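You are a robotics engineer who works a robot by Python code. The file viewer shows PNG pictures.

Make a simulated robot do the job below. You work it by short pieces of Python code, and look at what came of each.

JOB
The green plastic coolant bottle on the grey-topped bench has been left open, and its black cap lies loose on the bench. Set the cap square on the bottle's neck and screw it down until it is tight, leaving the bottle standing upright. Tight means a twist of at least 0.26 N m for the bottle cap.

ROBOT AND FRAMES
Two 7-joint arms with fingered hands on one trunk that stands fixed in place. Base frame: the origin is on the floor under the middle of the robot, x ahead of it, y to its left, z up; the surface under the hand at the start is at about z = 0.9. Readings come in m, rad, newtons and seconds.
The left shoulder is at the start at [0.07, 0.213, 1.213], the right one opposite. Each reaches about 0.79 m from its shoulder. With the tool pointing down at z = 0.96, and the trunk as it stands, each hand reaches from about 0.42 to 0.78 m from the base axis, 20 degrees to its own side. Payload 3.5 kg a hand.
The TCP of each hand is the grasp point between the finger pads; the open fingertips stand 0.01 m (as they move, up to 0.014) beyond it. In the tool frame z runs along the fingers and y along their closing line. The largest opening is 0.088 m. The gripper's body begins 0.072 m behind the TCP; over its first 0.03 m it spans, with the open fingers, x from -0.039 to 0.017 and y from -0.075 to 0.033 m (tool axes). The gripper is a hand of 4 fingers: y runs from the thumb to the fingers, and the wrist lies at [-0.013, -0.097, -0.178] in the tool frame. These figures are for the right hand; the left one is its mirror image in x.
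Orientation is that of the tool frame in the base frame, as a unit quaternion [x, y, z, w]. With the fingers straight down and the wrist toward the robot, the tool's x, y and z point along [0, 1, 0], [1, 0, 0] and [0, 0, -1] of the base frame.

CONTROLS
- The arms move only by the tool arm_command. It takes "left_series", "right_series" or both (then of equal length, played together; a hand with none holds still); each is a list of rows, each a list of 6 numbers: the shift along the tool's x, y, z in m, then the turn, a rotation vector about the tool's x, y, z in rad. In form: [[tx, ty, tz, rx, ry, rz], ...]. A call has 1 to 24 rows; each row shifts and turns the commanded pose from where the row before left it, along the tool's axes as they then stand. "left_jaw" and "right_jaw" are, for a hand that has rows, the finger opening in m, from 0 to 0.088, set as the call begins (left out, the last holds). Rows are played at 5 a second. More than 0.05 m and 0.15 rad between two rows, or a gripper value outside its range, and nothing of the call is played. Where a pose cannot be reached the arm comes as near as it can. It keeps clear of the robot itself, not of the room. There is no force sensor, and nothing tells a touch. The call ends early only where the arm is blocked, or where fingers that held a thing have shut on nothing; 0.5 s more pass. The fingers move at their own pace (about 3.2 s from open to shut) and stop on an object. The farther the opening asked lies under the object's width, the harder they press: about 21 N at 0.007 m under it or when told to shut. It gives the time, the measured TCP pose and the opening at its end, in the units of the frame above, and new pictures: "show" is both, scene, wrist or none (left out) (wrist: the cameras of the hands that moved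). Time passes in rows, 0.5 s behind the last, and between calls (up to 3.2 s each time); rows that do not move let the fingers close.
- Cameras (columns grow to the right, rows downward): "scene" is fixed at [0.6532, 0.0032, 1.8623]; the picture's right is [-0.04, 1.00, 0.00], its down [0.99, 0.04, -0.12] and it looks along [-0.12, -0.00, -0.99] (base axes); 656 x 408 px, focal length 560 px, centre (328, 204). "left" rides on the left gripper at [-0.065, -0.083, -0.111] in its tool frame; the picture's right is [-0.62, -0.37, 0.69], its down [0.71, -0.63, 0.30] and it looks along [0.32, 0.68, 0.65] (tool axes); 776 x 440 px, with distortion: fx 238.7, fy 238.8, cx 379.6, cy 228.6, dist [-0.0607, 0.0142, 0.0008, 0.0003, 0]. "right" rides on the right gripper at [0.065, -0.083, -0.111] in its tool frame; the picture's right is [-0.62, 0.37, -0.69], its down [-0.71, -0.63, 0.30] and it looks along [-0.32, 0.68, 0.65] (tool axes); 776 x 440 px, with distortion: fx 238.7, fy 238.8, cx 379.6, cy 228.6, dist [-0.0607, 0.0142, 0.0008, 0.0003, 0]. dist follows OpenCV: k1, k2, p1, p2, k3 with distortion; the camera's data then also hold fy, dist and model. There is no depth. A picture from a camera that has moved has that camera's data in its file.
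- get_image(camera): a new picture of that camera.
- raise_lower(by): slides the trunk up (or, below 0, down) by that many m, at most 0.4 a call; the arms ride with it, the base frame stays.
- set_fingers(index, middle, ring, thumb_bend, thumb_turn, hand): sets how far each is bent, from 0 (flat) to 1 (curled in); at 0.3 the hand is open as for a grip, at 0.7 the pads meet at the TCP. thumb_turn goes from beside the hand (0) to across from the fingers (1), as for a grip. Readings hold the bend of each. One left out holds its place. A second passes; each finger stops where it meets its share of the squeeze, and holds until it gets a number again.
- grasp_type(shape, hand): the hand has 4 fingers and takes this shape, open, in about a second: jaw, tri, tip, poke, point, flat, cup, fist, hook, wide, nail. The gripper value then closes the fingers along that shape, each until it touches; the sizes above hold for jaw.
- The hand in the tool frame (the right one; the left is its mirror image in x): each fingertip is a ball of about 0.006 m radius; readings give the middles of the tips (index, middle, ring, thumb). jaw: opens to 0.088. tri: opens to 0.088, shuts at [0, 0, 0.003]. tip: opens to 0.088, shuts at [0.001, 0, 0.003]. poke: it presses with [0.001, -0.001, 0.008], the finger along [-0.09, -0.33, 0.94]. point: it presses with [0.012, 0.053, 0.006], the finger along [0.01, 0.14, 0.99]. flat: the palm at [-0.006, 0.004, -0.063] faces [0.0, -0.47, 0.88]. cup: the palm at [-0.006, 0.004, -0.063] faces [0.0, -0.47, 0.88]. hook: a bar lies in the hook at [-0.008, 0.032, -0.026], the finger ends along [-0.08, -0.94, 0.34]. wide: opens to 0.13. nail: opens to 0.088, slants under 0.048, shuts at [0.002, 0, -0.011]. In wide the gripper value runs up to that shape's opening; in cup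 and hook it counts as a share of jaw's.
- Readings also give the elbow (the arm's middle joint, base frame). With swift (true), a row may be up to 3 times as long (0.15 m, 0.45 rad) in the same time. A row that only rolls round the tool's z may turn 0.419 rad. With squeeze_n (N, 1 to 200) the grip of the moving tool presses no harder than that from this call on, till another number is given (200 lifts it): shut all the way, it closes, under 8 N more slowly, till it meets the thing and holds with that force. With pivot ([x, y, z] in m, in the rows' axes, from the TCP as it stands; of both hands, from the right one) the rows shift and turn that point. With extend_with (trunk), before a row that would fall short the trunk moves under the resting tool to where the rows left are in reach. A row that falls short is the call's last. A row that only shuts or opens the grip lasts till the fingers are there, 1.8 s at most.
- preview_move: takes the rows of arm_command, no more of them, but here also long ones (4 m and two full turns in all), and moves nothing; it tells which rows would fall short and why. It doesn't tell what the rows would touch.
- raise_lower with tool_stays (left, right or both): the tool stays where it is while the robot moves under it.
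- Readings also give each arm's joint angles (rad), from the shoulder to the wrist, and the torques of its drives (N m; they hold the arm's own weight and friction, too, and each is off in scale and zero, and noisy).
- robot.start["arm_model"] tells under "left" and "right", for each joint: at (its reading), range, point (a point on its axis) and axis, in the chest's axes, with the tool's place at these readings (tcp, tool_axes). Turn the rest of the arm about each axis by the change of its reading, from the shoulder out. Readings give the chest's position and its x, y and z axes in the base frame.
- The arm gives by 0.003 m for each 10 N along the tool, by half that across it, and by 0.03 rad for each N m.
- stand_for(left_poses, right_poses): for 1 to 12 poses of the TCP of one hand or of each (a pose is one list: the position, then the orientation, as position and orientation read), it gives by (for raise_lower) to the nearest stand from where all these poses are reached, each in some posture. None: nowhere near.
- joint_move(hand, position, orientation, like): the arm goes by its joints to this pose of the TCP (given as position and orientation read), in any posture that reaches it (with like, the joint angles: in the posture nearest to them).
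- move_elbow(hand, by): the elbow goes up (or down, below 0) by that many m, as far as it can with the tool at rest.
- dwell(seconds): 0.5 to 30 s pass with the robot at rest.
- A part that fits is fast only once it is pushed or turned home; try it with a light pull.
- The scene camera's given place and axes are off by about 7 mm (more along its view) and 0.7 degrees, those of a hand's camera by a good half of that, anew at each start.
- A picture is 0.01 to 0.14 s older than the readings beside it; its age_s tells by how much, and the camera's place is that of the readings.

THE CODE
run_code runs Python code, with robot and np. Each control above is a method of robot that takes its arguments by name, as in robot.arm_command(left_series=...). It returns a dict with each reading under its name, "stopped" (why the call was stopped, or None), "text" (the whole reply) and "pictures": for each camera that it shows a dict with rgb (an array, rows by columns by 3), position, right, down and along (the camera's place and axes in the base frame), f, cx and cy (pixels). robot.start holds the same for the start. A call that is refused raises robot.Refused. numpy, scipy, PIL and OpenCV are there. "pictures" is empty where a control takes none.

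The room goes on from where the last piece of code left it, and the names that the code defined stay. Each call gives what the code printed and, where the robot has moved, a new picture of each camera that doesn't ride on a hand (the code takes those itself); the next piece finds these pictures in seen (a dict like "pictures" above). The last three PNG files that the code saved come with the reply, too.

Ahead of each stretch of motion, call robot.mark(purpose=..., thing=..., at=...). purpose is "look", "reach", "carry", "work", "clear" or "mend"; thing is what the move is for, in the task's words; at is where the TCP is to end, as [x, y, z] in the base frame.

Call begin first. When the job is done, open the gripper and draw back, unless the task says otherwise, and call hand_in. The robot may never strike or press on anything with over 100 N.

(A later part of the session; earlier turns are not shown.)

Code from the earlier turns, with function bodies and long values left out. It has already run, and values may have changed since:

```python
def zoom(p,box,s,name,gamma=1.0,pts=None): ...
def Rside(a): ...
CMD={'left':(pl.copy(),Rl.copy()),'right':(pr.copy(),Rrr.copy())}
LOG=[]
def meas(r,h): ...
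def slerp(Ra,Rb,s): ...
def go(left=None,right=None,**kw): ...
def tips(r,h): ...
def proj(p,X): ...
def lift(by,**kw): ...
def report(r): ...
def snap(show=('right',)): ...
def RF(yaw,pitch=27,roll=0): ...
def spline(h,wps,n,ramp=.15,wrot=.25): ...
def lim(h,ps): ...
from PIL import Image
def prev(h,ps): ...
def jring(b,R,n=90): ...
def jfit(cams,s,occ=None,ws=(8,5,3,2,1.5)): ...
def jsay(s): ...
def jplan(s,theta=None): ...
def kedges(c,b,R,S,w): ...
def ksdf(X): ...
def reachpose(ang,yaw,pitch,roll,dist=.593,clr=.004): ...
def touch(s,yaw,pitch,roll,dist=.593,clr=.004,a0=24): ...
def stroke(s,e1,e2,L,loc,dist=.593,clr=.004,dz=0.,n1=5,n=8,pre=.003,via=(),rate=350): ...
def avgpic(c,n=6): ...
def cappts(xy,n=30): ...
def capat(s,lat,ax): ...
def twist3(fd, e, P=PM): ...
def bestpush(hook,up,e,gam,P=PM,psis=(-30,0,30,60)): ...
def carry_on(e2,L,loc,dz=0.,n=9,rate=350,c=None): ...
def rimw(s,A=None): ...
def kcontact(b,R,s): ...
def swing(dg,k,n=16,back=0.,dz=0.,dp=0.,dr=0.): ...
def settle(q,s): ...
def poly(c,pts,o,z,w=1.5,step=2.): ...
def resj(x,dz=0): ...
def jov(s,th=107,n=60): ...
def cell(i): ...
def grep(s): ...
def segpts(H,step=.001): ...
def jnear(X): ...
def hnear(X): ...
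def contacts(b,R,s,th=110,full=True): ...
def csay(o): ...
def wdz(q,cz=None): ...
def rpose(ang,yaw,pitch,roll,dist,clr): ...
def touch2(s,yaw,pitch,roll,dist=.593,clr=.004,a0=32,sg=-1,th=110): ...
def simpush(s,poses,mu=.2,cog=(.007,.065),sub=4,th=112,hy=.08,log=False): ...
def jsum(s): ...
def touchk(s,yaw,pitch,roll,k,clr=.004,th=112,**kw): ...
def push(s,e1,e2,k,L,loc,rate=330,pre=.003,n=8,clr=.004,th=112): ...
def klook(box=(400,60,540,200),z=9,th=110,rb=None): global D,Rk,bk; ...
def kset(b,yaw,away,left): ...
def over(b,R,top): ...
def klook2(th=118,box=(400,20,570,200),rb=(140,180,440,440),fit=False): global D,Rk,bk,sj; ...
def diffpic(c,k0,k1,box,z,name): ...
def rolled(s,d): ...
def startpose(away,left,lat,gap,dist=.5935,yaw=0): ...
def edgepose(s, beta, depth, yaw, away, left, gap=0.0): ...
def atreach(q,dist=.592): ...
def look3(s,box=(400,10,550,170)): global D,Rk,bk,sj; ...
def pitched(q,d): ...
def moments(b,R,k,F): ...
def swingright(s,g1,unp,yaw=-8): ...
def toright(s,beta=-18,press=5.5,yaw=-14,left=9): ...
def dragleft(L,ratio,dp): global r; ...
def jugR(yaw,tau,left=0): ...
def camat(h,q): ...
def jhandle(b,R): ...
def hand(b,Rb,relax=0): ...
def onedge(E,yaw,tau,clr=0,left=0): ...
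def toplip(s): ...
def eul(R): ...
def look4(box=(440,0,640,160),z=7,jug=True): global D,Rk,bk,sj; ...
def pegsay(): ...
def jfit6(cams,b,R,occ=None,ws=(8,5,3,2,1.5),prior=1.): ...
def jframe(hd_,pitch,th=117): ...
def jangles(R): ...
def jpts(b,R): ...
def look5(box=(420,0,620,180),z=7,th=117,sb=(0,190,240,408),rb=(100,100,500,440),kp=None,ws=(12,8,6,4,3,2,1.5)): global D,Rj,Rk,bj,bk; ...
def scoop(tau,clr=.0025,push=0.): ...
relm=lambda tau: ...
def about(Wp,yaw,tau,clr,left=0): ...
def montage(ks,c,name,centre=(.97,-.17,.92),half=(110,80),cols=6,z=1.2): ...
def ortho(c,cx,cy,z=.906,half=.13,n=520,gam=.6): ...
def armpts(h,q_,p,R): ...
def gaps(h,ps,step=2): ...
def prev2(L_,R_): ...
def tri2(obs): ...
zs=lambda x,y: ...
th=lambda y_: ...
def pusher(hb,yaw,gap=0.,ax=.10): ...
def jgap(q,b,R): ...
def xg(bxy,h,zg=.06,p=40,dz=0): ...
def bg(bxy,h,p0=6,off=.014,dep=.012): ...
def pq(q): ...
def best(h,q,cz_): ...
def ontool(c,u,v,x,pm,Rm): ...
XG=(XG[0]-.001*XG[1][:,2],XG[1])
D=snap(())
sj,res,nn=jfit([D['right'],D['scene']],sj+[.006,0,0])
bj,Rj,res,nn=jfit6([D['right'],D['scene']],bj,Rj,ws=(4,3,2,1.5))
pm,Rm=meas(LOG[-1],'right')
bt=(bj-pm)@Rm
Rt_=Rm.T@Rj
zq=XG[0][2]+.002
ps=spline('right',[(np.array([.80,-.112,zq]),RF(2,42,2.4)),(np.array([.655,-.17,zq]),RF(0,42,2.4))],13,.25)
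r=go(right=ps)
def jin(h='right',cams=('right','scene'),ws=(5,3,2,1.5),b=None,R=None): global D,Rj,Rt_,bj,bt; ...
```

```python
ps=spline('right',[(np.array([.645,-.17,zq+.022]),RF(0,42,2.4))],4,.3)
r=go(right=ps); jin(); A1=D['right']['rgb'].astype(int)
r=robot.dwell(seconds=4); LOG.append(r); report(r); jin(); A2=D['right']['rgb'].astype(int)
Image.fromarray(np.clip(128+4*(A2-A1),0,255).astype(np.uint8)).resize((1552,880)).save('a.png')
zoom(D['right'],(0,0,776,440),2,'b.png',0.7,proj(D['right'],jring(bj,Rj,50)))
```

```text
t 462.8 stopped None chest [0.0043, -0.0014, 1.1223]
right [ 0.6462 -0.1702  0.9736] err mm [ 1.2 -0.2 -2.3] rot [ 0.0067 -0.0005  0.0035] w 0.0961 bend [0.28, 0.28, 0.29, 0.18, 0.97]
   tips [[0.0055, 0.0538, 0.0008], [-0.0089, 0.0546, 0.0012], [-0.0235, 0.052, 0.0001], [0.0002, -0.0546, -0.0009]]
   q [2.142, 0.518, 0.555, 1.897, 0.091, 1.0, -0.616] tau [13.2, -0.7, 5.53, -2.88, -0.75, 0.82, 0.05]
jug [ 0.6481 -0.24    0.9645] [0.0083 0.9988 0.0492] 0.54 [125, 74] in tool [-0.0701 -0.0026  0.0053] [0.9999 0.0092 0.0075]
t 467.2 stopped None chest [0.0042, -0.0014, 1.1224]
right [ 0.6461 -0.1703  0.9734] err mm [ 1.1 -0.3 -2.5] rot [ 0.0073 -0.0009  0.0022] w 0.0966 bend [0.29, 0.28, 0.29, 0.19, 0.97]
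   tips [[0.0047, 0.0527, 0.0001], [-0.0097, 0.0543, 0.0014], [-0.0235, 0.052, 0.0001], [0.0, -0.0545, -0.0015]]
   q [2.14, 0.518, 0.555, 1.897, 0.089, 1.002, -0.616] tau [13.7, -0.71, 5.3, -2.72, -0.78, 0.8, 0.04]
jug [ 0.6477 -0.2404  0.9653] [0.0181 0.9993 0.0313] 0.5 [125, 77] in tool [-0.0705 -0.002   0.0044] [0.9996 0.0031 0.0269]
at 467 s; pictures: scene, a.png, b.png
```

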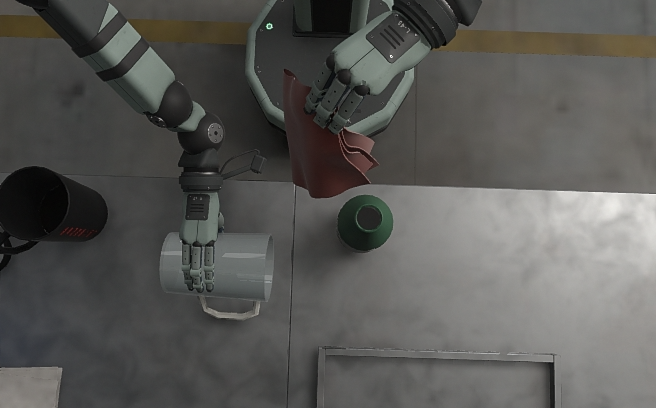

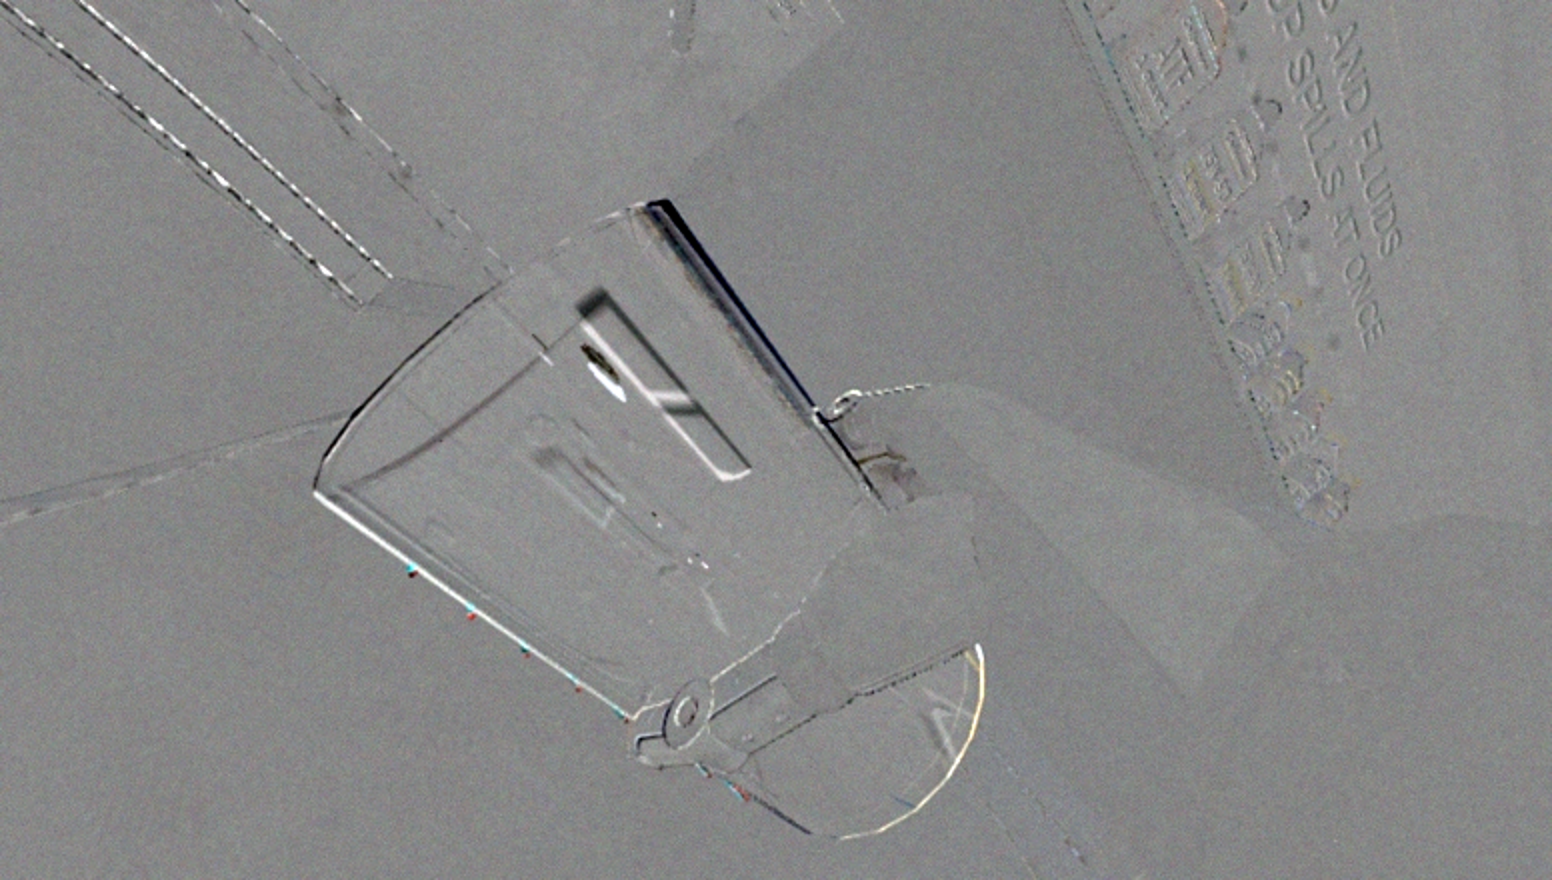

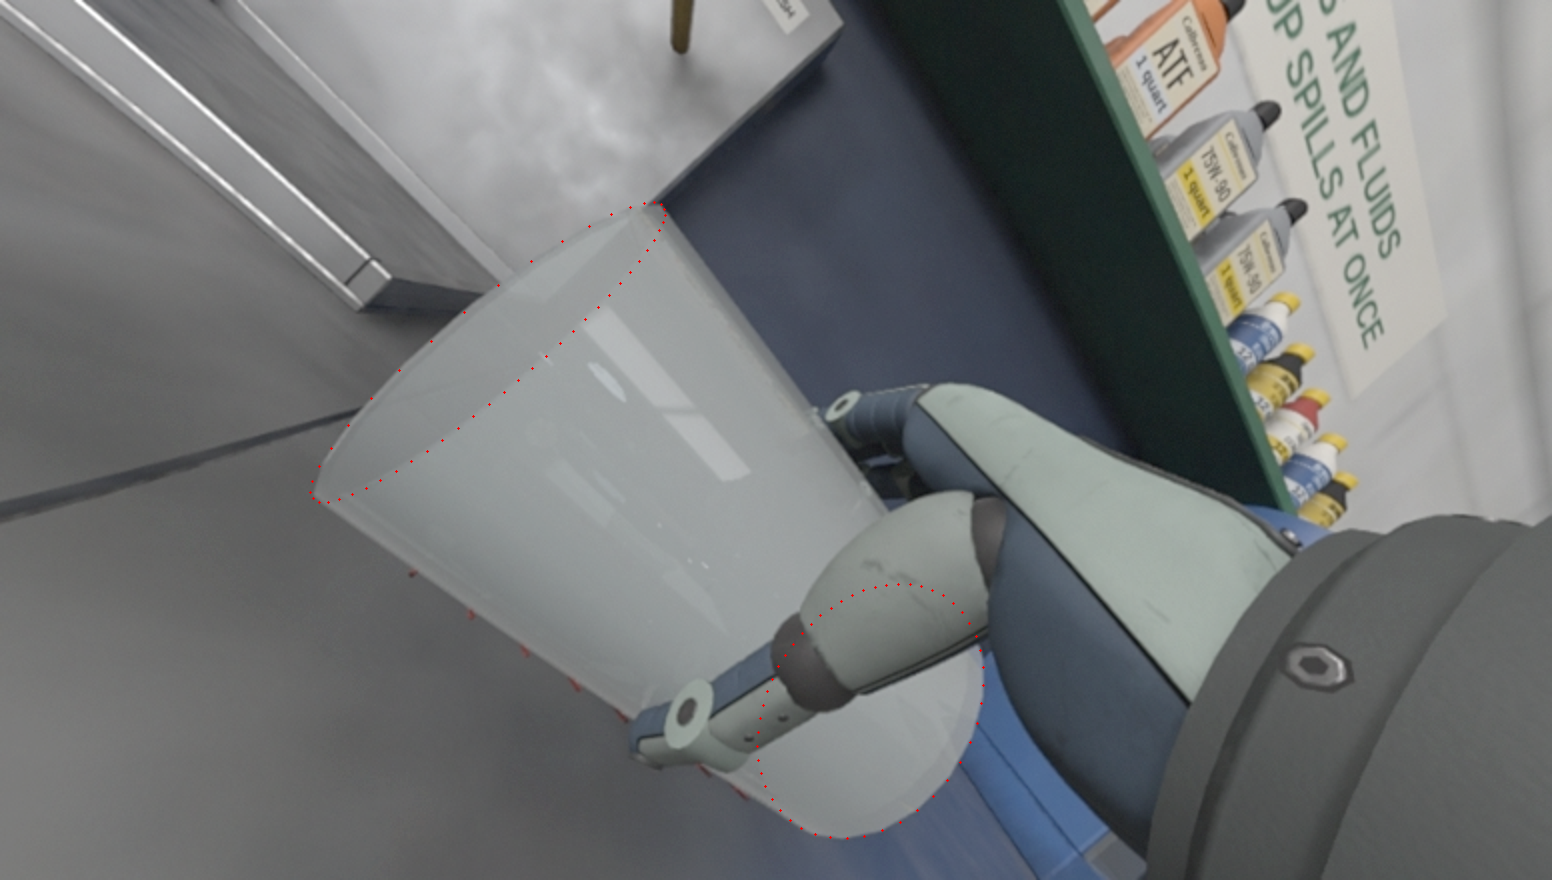

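```python
for z in (2.0,2.1,2.2,2.3):
    print(z,robot.stand_for(right_poses=[pq((np.array([.25,-.22,z]),RF(0,130)))])['text'][:100])
print(np.round(armpts('right',np.array(LOG[-1]['right_joint angles']),*CMD['right'])[0][0],3))
qs=[np.array([2.4,.6,.8,1.8,.5,0,-.5]),np.array([1.5,.9,.9,1.8,0,0,-.5]),np.array([1.,.4,.6,1.9,0,0,-.5]),np.array([2.,.2,.4,1.7,1,0,1.]),np.array([1.,.6,1.3,1.5,-1,0,-1.8])]
for cz_ in (1.21,1.3):
  for p in (5,20):
    for y in (-.2,-.27):
      for h in (20,35,50):
        print(cz_,p,y,h,'lay',*best('right',xg((.472,y),h,.075,p),cz_))
```

```text
2.0 by: None
2.1 by: None
2.2 by: None
2.3 by: None
[ 0.423 -0.225  1.097]
1.21 5 -0.2 20 lay [ 1.97 -0.07  0.7   1.45  1.38 -0.12  1.01] 0.0
1.21 5 -0.2 35 lay [ 2.04 -0.03  0.72  1.66  1.28  0.04  0.96] 0.0
1.21 5 -0.2 50 lay [2.09 0.02 0.72 1.85 1.18 0.21 0.86] 0.0
1.21 5 -0.27 20 lay [ 2.01  0.12  0.65  1.57  1.32 -0.01  0.96] 0.0
1.21 5 -0.27 35 lay [2.07 0.16 0.64 1.77 1.22 0.16 0.88] 0.0
1.21 5 -0.27 50 lay [2.13 0.23 0.64 1.95 1.12 0.33 0.74] 0.0
1.21 20 -0.2 20 lay [ 1.9  -0.31  0.53  1.35  1.47 -0.16  1.1 ] 0.0
1.21 20 -0.2 35 lay [ 1.97 -0.25  0.63  1.61  1.43  0.08  1.14] 0.0
1.21 20 -0.2 50 lay [ 2.04 -0.22  0.64  1.86  1.35  0.3   1.15] 0.0
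1.21 20 -0.27 20 lay [ 1.92 -0.09  0.56  1.5   1.46  0.02  1.11] 0.0
1.21 20 -0.27 35 lay [ 2.   -0.06  0.57  1.76  1.38  0.23  1.13] 0.0
1.21 20 -0.27 50 lay [ 2.05 -0.02  0.56  1.98  1.32  0.46  1.11] 0.0
1.3 5 -0.2 20 lay [ 1.71 -0.09  0.69  1.27  1.35  0.03  1.02] 0.0
1.3 5 -0.2 35 lay [ 1.77 -0.05  0.69  1.49  1.27  0.21  0.96] 0.0
1.3 5 -0.2 50 lay [1.81 0.   0.7  1.69 1.18 0.39 0.85] 0.0
1.3 5 -0.27 20 lay [1.75 0.1  0.65 1.4  1.29 0.14 0.97] 0.0
1.3 5 -0.27 35 lay [1.8  0.15 0.65 1.61 1.2  0.32 0.88] 0.0
1.3 5 -0.27 50 lay [1.84 0.22 0.65 1.79 1.11 0.52 0.72] 0.0
1.3 20 -0.2 20 lay [ 1.6  -0.33  0.48  1.08  1.47 -0.03  1.09] 0.0
1.3 20 -0.2 35 lay [ 1.67 -0.26  0.58  1.38  1.44  0.23  1.13] 0.0
1.3 20 -0.2 50 lay [ 1.72 -0.23  0.58  1.63  1.39  0.46  1.15] 0.0
1.3 20 -0.27 20 lay [ 1.64 -0.11  0.55  1.26  1.45  0.16  1.1 ] 0.0
1.3 20 -0.27 35 lay [ 1.71 -0.07  0.55  1.54  1.39  0.38  1.14] 0.0
1.3 20 -0.27 50 lay [ 1.74 -0.02  0.55  1.76  1.36  0.63  1.12] 0.0
at 467 s; pictures: scene
```

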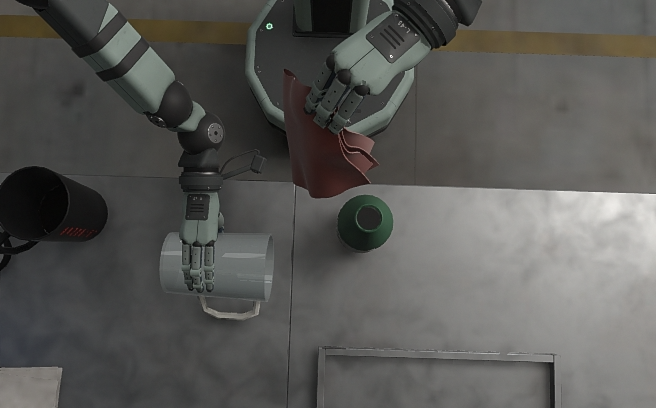

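```python
def uv_(a): return np.array([np.cos(np.radians(a)),np.sin(np.radians(a)),0])
for cz_ in (1.21,1.3):
  for (xj,yj) in ((.50,-.11),(.45,-.08)):
    for hw in (100,115):
        p=20; a=hw-p; PJ_=np.array([xj,yj,1.0]); L0=PJ_+.04*uv_(hw)
        print(cz_,xj,yj,hw,'R up',*best('right',(PJ_,Rside(a)),cz_),'| L hi',*best('left',(L0+[0,0,.28],RF(hw-180,5)),cz_),'| L lo',*best('left',(L0+[0,0,.155],RF(hw-180,5)),cz_))
        Lq=L0+[0,0,.13]; print('     tilt L',*best('left',(Lq,RF(hw-180,60)),cz_),'R',*best('right',(Lq-.155*uv_(hw)+[0,0,.04],RF(hw-90,p)),cz_))
```

```text
1.21 0.5 -0.11 100 R up [ 1.36  0.99  0.84  1.91 -0.86  0.04 -0.38] 0.0 | L hi [ 2.5   0.15  0.95  1.27  0.19 -0.96 -0.96] 0.0 | L lo [ 2.34  0.21  0.92  1.55  0.19 -0.62 -1.08] 0.0
     tilt L [ 1.73  0.59  0.98  1.77 -0.65 -0.25 -1.5 ] 0.0 R [ 2.76  0.92  0.67  2.19  0.74  0.22 -0.6 ] 0.0
1.21 0.5 -0.11 115 R up [ 1.37  0.98  0.93  1.73 -0.72 -0.32 -0.24] 0.0 | L hi [ 2.58  0.18  1.    1.43  0.36 -0.75 -0.8 ] 0.0 | L lo [ 2.41  0.23  0.97  1.7   0.33 -0.39 -0.86] 0.0
     tilt L [ 1.76  0.62  0.95  2.02 -0.67  0.19 -1.67] 0.0 R [ 2.65  0.97  0.67  2.    0.52 -0.   -0.95] 0.0
1.21 0.45 -0.08 100 R up [ 1.29  0.99  0.81  2.1  -0.95  0.13 -0.59] 0.0 | L hi [ 2.6   0.33  1.    1.56  0.27 -0.87 -0.96] 0.0 | L lo [ 2.43  0.37  0.95  1.82  0.25 -0.52 -1.08] 0.0
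     tilt L [ 1.78  0.76  0.93  2.02 -0.62 -0.21 -1.62] 0.0 R [ 2.86  0.88  0.71  2.39  0.84  0.26 -0.37] 0.0
1.21 0.45 -0.08 115 R up [ 1.38  1.01  0.83  1.94 -0.76 -0.19 -0.39] 0.0 | L hi [ 2.68  0.34  1.06  1.7   0.42 -0.68 -0.77] 0.0 | L lo [ 2.49  0.37  1.    1.96  0.37 -0.31 -0.83] 0.0
     tilt L [ 1.74  0.79  0.93  2.25 -0.66  0.21 -1.82] 0.0 R [ 2.73  1.    0.73  2.22  0.63  0.1  -0.81] 0.0
1.3 0.5 -0.11 100 R up [ 1.04  0.84  0.96  1.59 -0.99 -0.08 -0.36] 0.0 | L hi [ 2.4   0.21  0.93  1.49  0.2  -0.71 -1.05] 0.0 | L lo [ 2.19  0.2   0.86  1.62  0.15 -0.43 -1.17] 0.0
     tilt L [ 1.51  0.53  0.93  1.62 -0.76 -0.32 -1.62] 0.0 R [ 2.54  0.97  0.58  2.26  0.55  0.49 -0.72] 0.0
1.3 0.5 -0.11 115 R up [ 1.02  0.84  1.1   1.41 -0.81 -0.45 -0.26] 0.0 | L hi [ 2.46  0.23  0.99  1.65  0.35 -0.48 -0.84] 0.0 | L lo [ 2.24  0.21  0.91  1.78  0.27 -0.17 -0.94] 0.0
     tilt L [ 1.51  0.55  0.9   1.88 -0.82  0.09 -1.83] 0.0 R [ 2.45  1.01  0.59  2.06  0.33  0.2  -1.07] 0.0
1.3 0.45 -0.08 100 R up [ 1.    0.84  0.91  1.77 -1.06  0.   -0.55] 0.0 | L hi [ 2.49  0.37  0.97  1.77  0.26 -0.62 -1.04] 0.0 | L lo [ 2.26  0.35  0.88  1.9   0.2  -0.31 -1.19] 0.0
     tilt L [ 1.54  0.68  0.88  1.88 -0.74 -0.29 -1.76] 0.0 R [ 2.61  0.9   0.6   2.46  0.68  0.6  -0.47] 0.0
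1.3 0.45 -0.08 115 R up [ 1.06  0.86  0.96  1.63 -0.88 -0.31 -0.4 ] 0.0 | L hi [ 2.55  0.38  1.03  1.9   0.39 -0.41 -0.8 ] 0.0 | L lo [ 2.31  0.34  0.92  2.04  0.31 -0.06 -0.92] 0.0
     tilt L [ 1.48  0.71  0.88  2.11 -0.82  0.08 -2.  ] 0.0 R [ 2.51  1.05  0.63  2.28  0.44  0.34 -0.98] 0.0
at 467 s; pictures: none, as the robot has not moved
```

```python
ps=spline('right',[(np.array([.63,-.17,zq]),RF(0,42,2.4))],4,.3)
r=go(right=ps); r=go(right=[ps[-1]],right_jaw=.125)
r=lift(.088,tool_stays='both')
D=snap(())
sj,res,nn=jfit([D['right'],D['scene']],[.633,-.24,-1]); print(sj,res,nn,jsay(sj))
zoom(D['right'],(0,0,776,440),2,'b.png',0.7,proj(D['right'],jov(sj)))
```

```text
t 468.3 stopped None chest [0.0035, -0.0011, 1.1225]
right [ 0.6321 -0.1676  0.9559] err mm [2.1 2.4 2. ] rot [ 0.0051 -0.0093 -0.0003] w 0.0974 bend [0.28, 0.28, 0.28, 0.21, 0.97]
   tips [[0.0049, 0.0548, 0.0005], [-0.0089, 0.0538, 0.002], [-0.0237, 0.0523, 0.0], [0.0001, -0.0539, -0.0011]]
   q [2.121, 0.49, 0.487, 1.937, -0.014, 1.08, -0.641] tau [9.72, -1.56, 3.17, -0.78, -0.23, -0.37, -0.02]
t 469.8 stopped None chest [0.0039, -0.0014, 1.1223]
right [ 0.6312 -0.1694  0.9541] err mm [1.2 0.6 0.2] rot [ 0.0078 -0.0004  0.0009] w 0.126 bend [0.15, 0.17, 0.15, 0.0, 1.0]
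   tips [[0.0049, 0.068, -0.0106], [-0.0093, 0.0681, -0.0089], [-0.0233, 0.0691, -0.0117], [-0.0001, -0.0684, -0.011]]
   q [2.115, 0.49, 0.487, 1.936, -0.01, 1.073, -0.641] tau [13.47, 0.0, 4.78, -2.27, -0.56, 0.58, 0.05]
t 471.8 stopped None chest [0.0044, 0.0008, 1.2099]
right [ 0.6304 -0.1697  0.9524] err mm [0. 0. 0.] rot [ 0.0067 -0.0005  0.0035] w 0.1261 bend [0.15, 0.17, 0.14, 0.0, 1.0]
   tips [[0.005, 0.0682, -0.0105], [-0.0093, 0.0681, -0.0089], [-0.0233, 0.0691, -0.0117], [-0.0001, -0.0684, -0.011]]
   q [1.902, 0.311, 0.291, 1.782, -0.318, 1.173, -0.656] tau [14.27, 0.49, 3.44, -1.63, -0.53, 0.56, -0.01]
[ 0.6349 -0.2398 -0.5358] 0.58 [124, 64] ('base', array([ 0.6349, -0.2398]), 'gam -0.5', 'mouth', array([ 0.6364, -0.0799]), 'near rim', array([ 0.5821, -0.0794]))
at 472 s; pictures: scene, b.png
```

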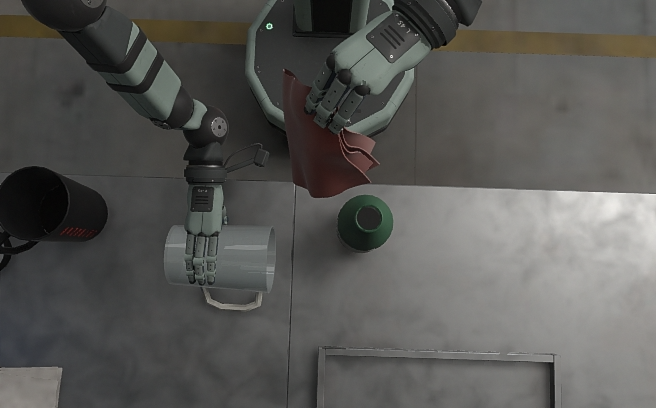

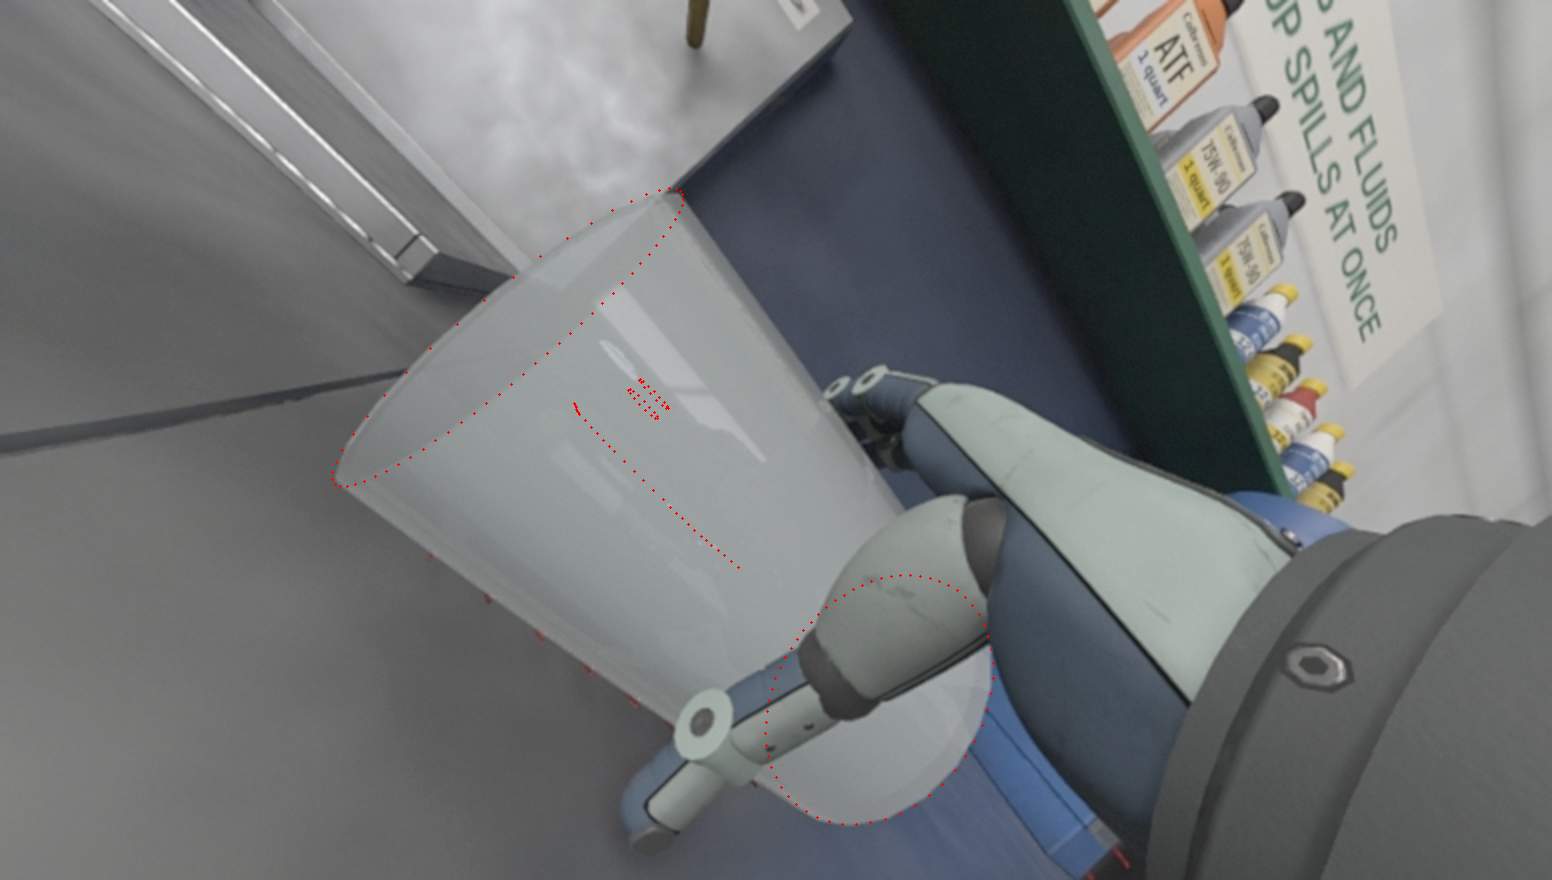

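```python
XG=xg(sj[:2],90+sj[2],.082,20,-.001); XG=(XG[0]+.003*XG[1][:,2],XG[1])
ps=spline('right',[XG],6,.3); print(lim('right',ps),prev('right',ps))
r=go(right=ps)
jin(b=jplan(sj,117)[0],R=jplan(sj,117)[1])
zoom(D['right'],(0,0,776,440),2,'b.png',0.7,proj(D['right'],jov(sj)))
```

```text
(np.float64(0.004), np.float64(0.091)) every row is in reach

t 473.8 stopped None chest [0.0044, 0.0009, 1.2099]
right [ 0.6366 -0.1572  0.9473] err mm [-0.4  0.5  0.6] rot [ 0.0022  0.0011 -0.0044] w 0.1261 bend [0.15, 0.17, 0.14, 0.0, 1.0]
   tips [[0.005, 0.0682, -0.0105], [-0.0093, 0.0681, -0.0089], [-0.0233, 0.0691, -0.0117], [-0.0006, -0.0699, -0.011]]
   q [1.909, 0.457, 0.721, 1.681, 0.408, 0.679, -0.468] tau [14.49, -0.09, 5.07, -2.43, -0.43, 0.58, 0.08]
jug [ 0.6387 -0.2382  0.9481] [0.0407 0.9984 0.0404] 0.43 [136, 79] in tool [-0.0808  0.0045 -0.0031] [0.9996 0.024  0.0126]
at 474 s; pictures: scene, b.png
```

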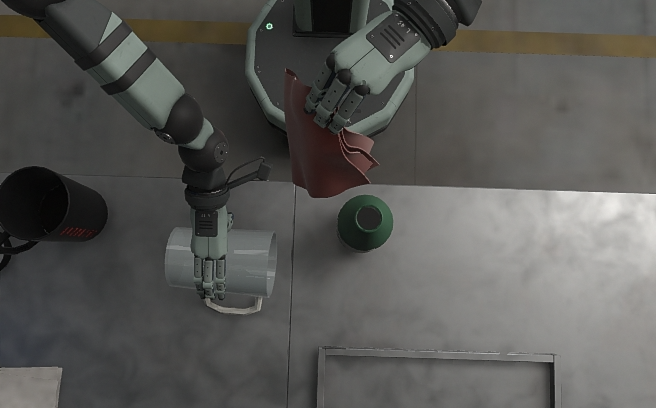

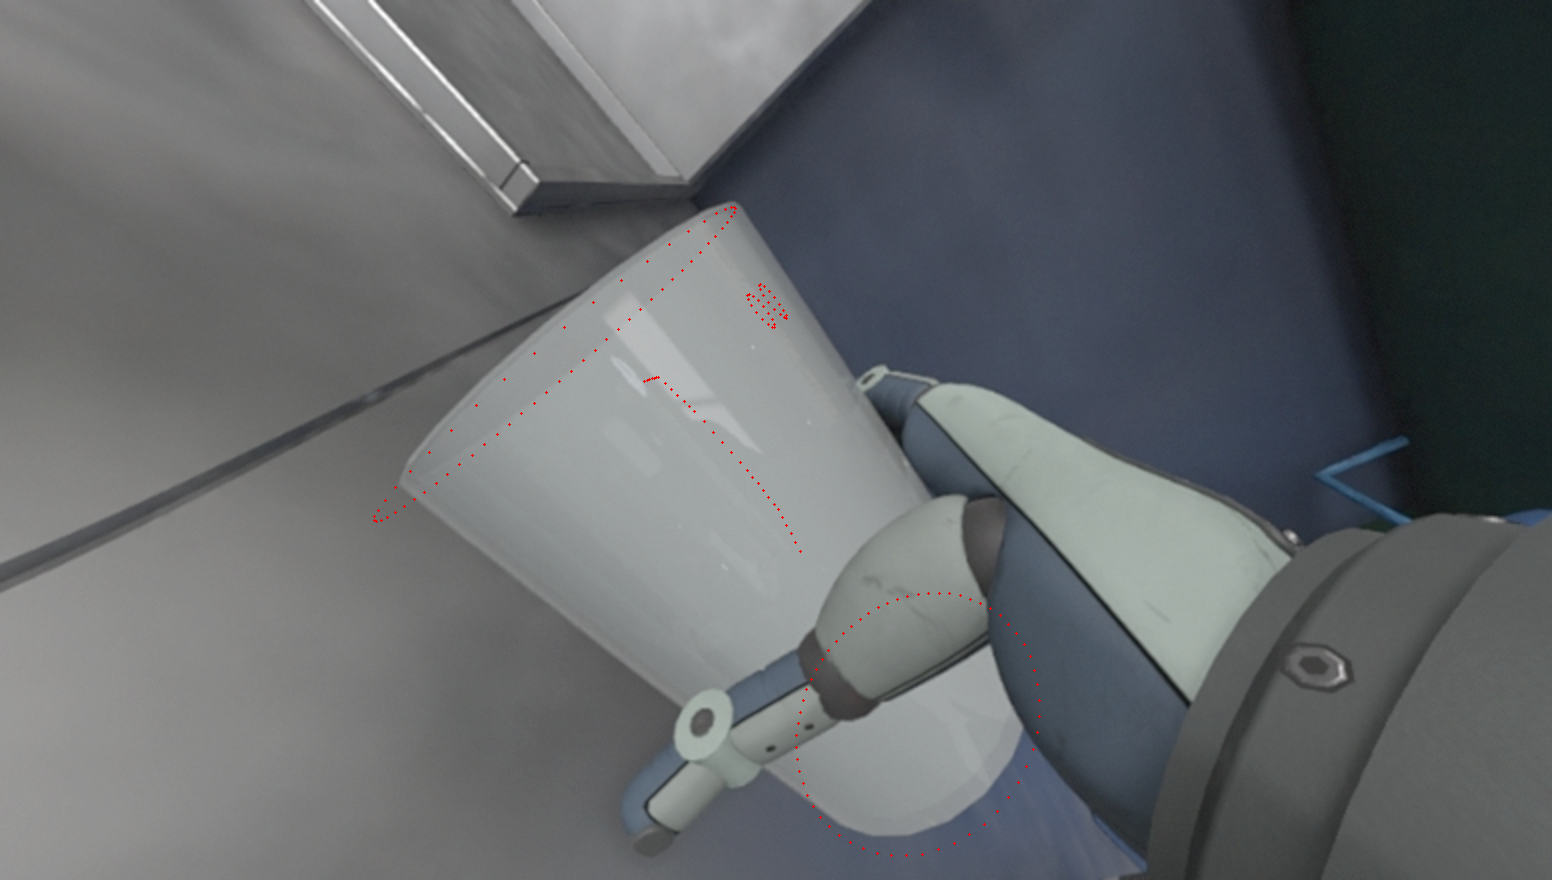

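```python
r=go(right=[XG],right_jaw=.08,squeeze_n=12)
jin(); print('centre',bt-Rt_[:,2]*bt[0]/Rt_[0,2])
zoom(D['right'],(0,0,776,440),2,'b.png',0.7,proj(D['right'],jring(bj,Rj,50)))
```

```text
t 475.5 stopped None chest [0.0036, 0.0005, 1.2109]
right [ 0.6375 -0.1565  0.9503] err mm [0.5 1.2 3.6] rot [-0.0009 -0.0075 -0.0037] w 0.1083 bend [0.23, 0.24, 0.24, 0.0, 1.0]
   tips [[0.0055, 0.0604, -0.0042], [-0.0088, 0.0575, -0.0022], [-0.0233, 0.0576, -0.0036], [-0.0014, -0.0595, -0.0049]]
   q [1.913, 0.457, 0.721, 1.681, 0.408, 0.682, -0.468] tau [11.81, 0.09, 3.75, -0.75, -0.13, -0.33, -0.08]
jug [ 0.6354 -0.2374  0.948 ] [0.0457 0.9981 0.0403] 0.49 [134, 82] in tool [-0.0809 -0.0006 -0.0013] [0.9995 0.0306 0.0122]
centre [ 0.      0.0019 -0.0003]
at 476 s; pictures: scene, b.png
```

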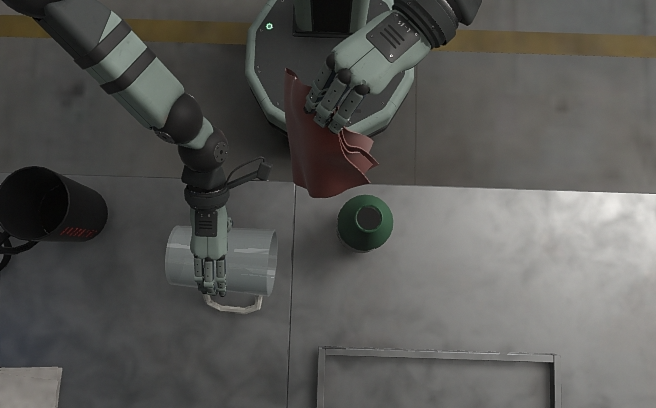

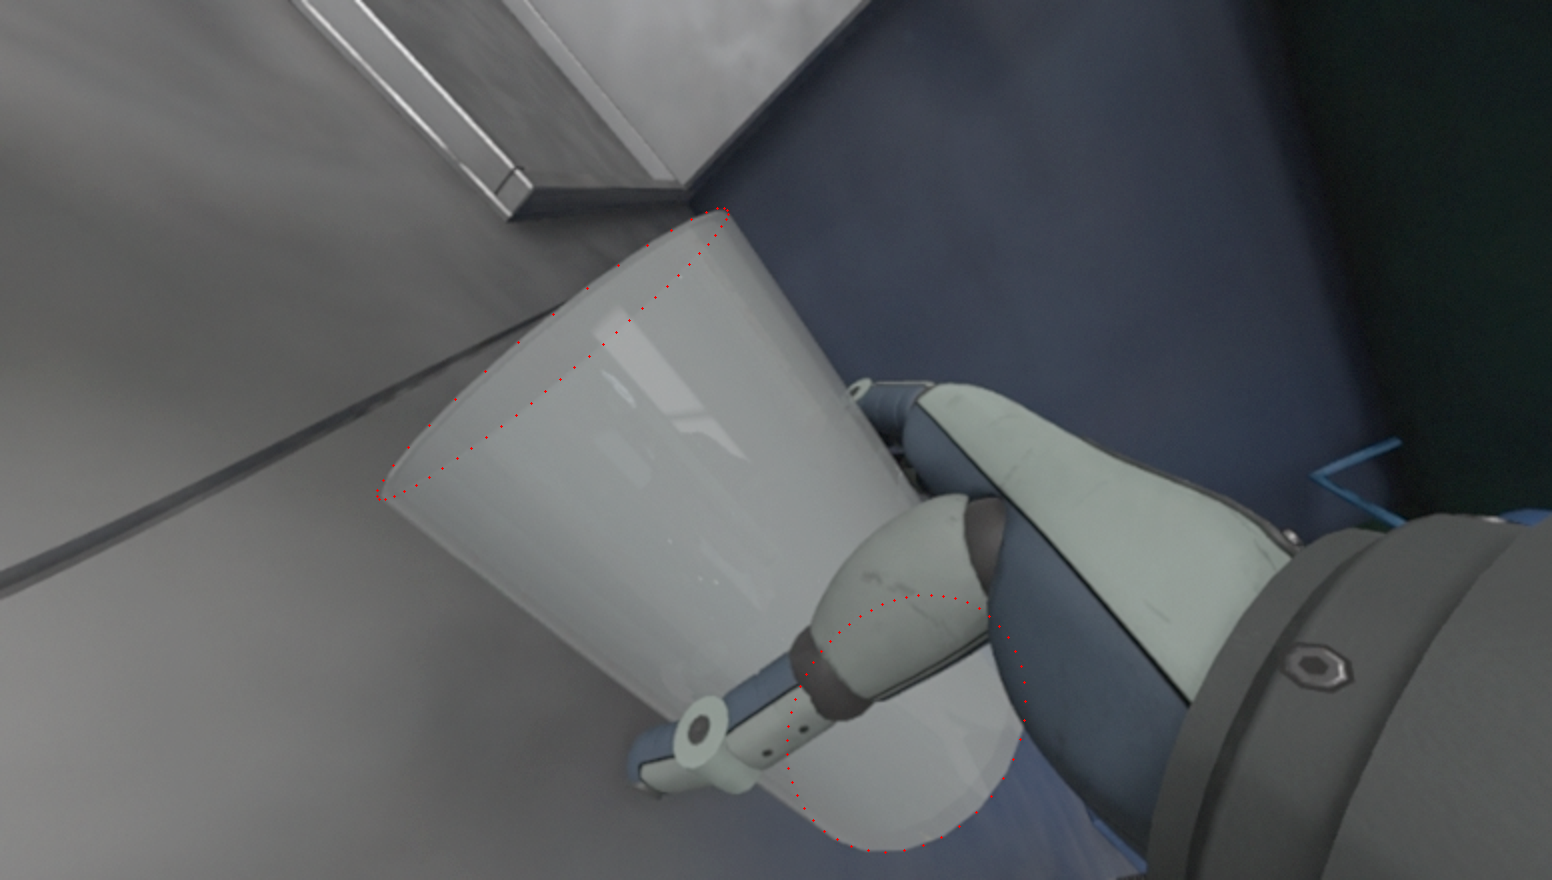

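```python
SHOW=['left','right']
PJ_=np.array([.52,-.115,1.01]); hw=100; L0=PJ_+.035*uv_(hw)
Rm_=slerp(XG[1],Rside(80),.25)
R_=spline('right',[(XG[0]+[-.005,0,.025],XG[1]),(np.array([.60,-.15,1.005]),Rm_),(PJ_,Rside(80))],18,.2,.15)
L_=spline('left',[(np.array([L0[0],L0[1],1.315]),RF(-80,0))],18,.3)
print(lim('right',R_),lim('left',L_),gaps('right',R_)); t=prev2(L_,R_); print(t[:200])
if t.startswith('every'):
    robot.mark(purpose='mend',thing='clear jug and rag, to fetch the cap with them',at=list(map(float,PJ_)))
    r=go(left=L_,right=R_,squeeze_n=9)
    jin(); print('centre',bt-Rt_[:,2]*bt[0]/Rt_[0,2])
    zoom(D['scene'],(120,0,440,300),3,'a.png',0.7)
    zoom(D['right'],(0,0,776,440),2,'b.png',0.7,proj(D['right'],jring(bj,Rj,50)))
    zoom(D['left'],(0,0,776,440),2,'c.png',0.7,proj(D['left'],jring(bj,Rj,50)))
```

```text
(np.float64(0.017), np.float64(0.154)) (np.float64(0.006), np.float64(0.076)) ('bottle 0.107 black 0.119 table 0.067 ikerr -0.000', array([ 1.41,  0.98,  0.84,  1.86, -0.83,  0.03, -0.31]))
every row is in reach
left fingertips at the last pose, as now bent (base frame): [[0.507, -0.087, 1.311], [0.525, -0.082, 1.312], [0.537, -0.078, 1.315], [0.512, -0.071, 1.312]]
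right fingertips at t
Traceback (most recent call last):
  File "code320", line 9, in <module>
    r=go(left=L_,right=R_,squeeze_n=9)
  File "code6", line 30, in go
    r=robot.arm_command(**a,**kw)
Refused: row 6 steps farther than a row can; nothing moved
at 476 s; pictures: scene
```

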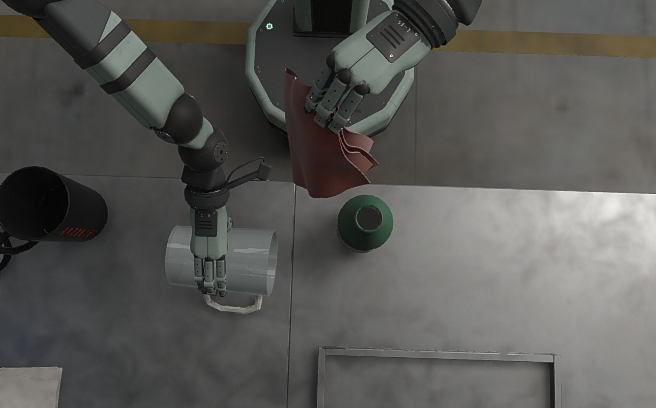

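```python
R_=spline('right',[(XG[0]+[-.005,0,.025],XG[1]),(np.array([.60,-.15,1.005]),Rm_),(PJ_,Rside(80))],20,.2,.15)
L_=spline('left',[(np.array([L0[0],L0[1],1.315]),RF(-80,0))],20,.3)
print(lim('right',R_),lim('left',L_))
r=go(left=L_,right=R_,squeeze_n=9)
def look3(box=(120,0,440,300)):
    zoom(D['scene'],box,3,'a.png',0.7)
    zoom(D['right'],(0,0,776,440),2,'b.png',0.7,proj(D['right'],jring(bj,Rj,50)))
    zoom(D['left'],(0,0,776,440),2,'c.png',0.7,proj(D['left'],jring(bj,Rj,50)))
jin(); print('centre',bt-Rt_[:,2]*bt[0]/Rt_[0,2]); look3()
```

```text
(np.float64(0.015), np.float64(0.135)) (np.float64(0.006), np.float64(0.069))
t 477.4 stopped stopped in row 6 (right hand): the held thing left the tool; the commanded pose is now the measured one chest [0.0057, 0.0003, 1.2111]
left [ 0.5005 -0.0174  1.3274] err mm [-13.4  63.1  12.4] rot [-0.5333 -0.2792  0.4716] w 0.0 bend [0.68, 0.71, 0.71, 0.7, 1.0]
   tips [[-0.0082, 0.0039, 0.0043], [0.01, 0.0025, 0.0038], [0.0227, -0.0001, 0.0008], [-0.0016, -0.0109, 0.004]]
   q [2.292, 0.674, 1.539, 1.857, 0.663, -0.051, -0.941] tau [10.15, -1.18, 6.26, -3.64, -1.19, 0.5, 0.15]
right [ 0.6148 -0.1526  0.9988] err mm [ 94.8 -37.6 -11.2] rot [-1.3289 -0.1167 -0.124 ] w 0.0833 bend [0.33, 0.33, 0.31, 0.14, 0.97]
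   tips [[0.005, 0.0447, 0.0045], [-0.0094, 0.0472, 0.0026], [-0.0241, 0.0488, 0.0], [-0.0002, -0.0494, 0.0016]]
   q [2.021, 0.639, 0.759, 1.841, 0.342, 0.592, -0.473] tau [13.01, -0.19, 5.78, -1.68, -0.69, 0.58, -0.01]
time_s: 477.4
left_position: [0.5005, -0.0174, 1.3274]
left_orientation: [0.904, 0.31, 0.113, 0.271]
left_width: 0.0
left_shape: jaw
left_bend: [0.68, 0.71, 0.71, 0.7, 1.0]
left_fingertips: [[-0.0082, 0.0039, 0.0043], [0.01, 0.0025, 0.0038], [0.0227, -0.0001, 0.0008], [-0.0016, -0.0109, 0.004]]
left_joint angles: [2.292, 0.674, 1.539, 1.857, 0.663, -0.051, -0.941]
left_joint torques: [10.15, -1.18, 6.26, -3.64, -1.19, 0.5, 0.15]
left_elbow: [0.2559, 0.3727, 1.3758]
right_position: [0.6148, -0.1526, 0.9988]
right_orientation: [0.701, 0.683, 0.2, 0.033]
right_width: 0.0833
right_shape: wide
right_bend: [0.33, 0.33, 0.31, 0.14, 0.97]
right_fingertips: [[0.005, 0.0447, 0.0045], [-0.0094, 0.0472, 0.0026], [-0.0241, 0.0488, 0.0], [-0.0002, -0.0494, 0.0016]]
right_joint angles: [2.021, 0.639, 0.759, 1.841, 0.342, 0.592, -0.473]
right_joint torques: [13.01, -0.19, 5.78, -1.68, -0.69, 0.58, -0.01]
right_elbow: [0.3017, -0.3704, 1.3018]
left joints allow a turn about the tool's z of: [3.491, -2.094]
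right joints allow a turn about the tool's z of: [1.92, -4.189]
trunk travel left (down, up): [-0.775, 0.065]
chest position: [0.0057, 0.0003, 1.2111]
chest axes: [[1.0, 0.0001, -0.0035], [-0.0001, 1.0, -0.0004], [0.0035, 0.0004, 1.0]]
stopped in row 6 (right hand): the held thing left the tool; the commanded pose is now the measured one
jug [ 0.6097 -0.2351  0.9878] [-0.0022  0.9912  0.132 ] 0.39 [50, 25] in tool [-0.0827 -0.0031 -0.0103] [ 0.9944 -0.0232  0.1033]
centre [ 0.     -0.005  -0.0017]
at 478 s; pictures: scene, a.png, b.png, c.png
```

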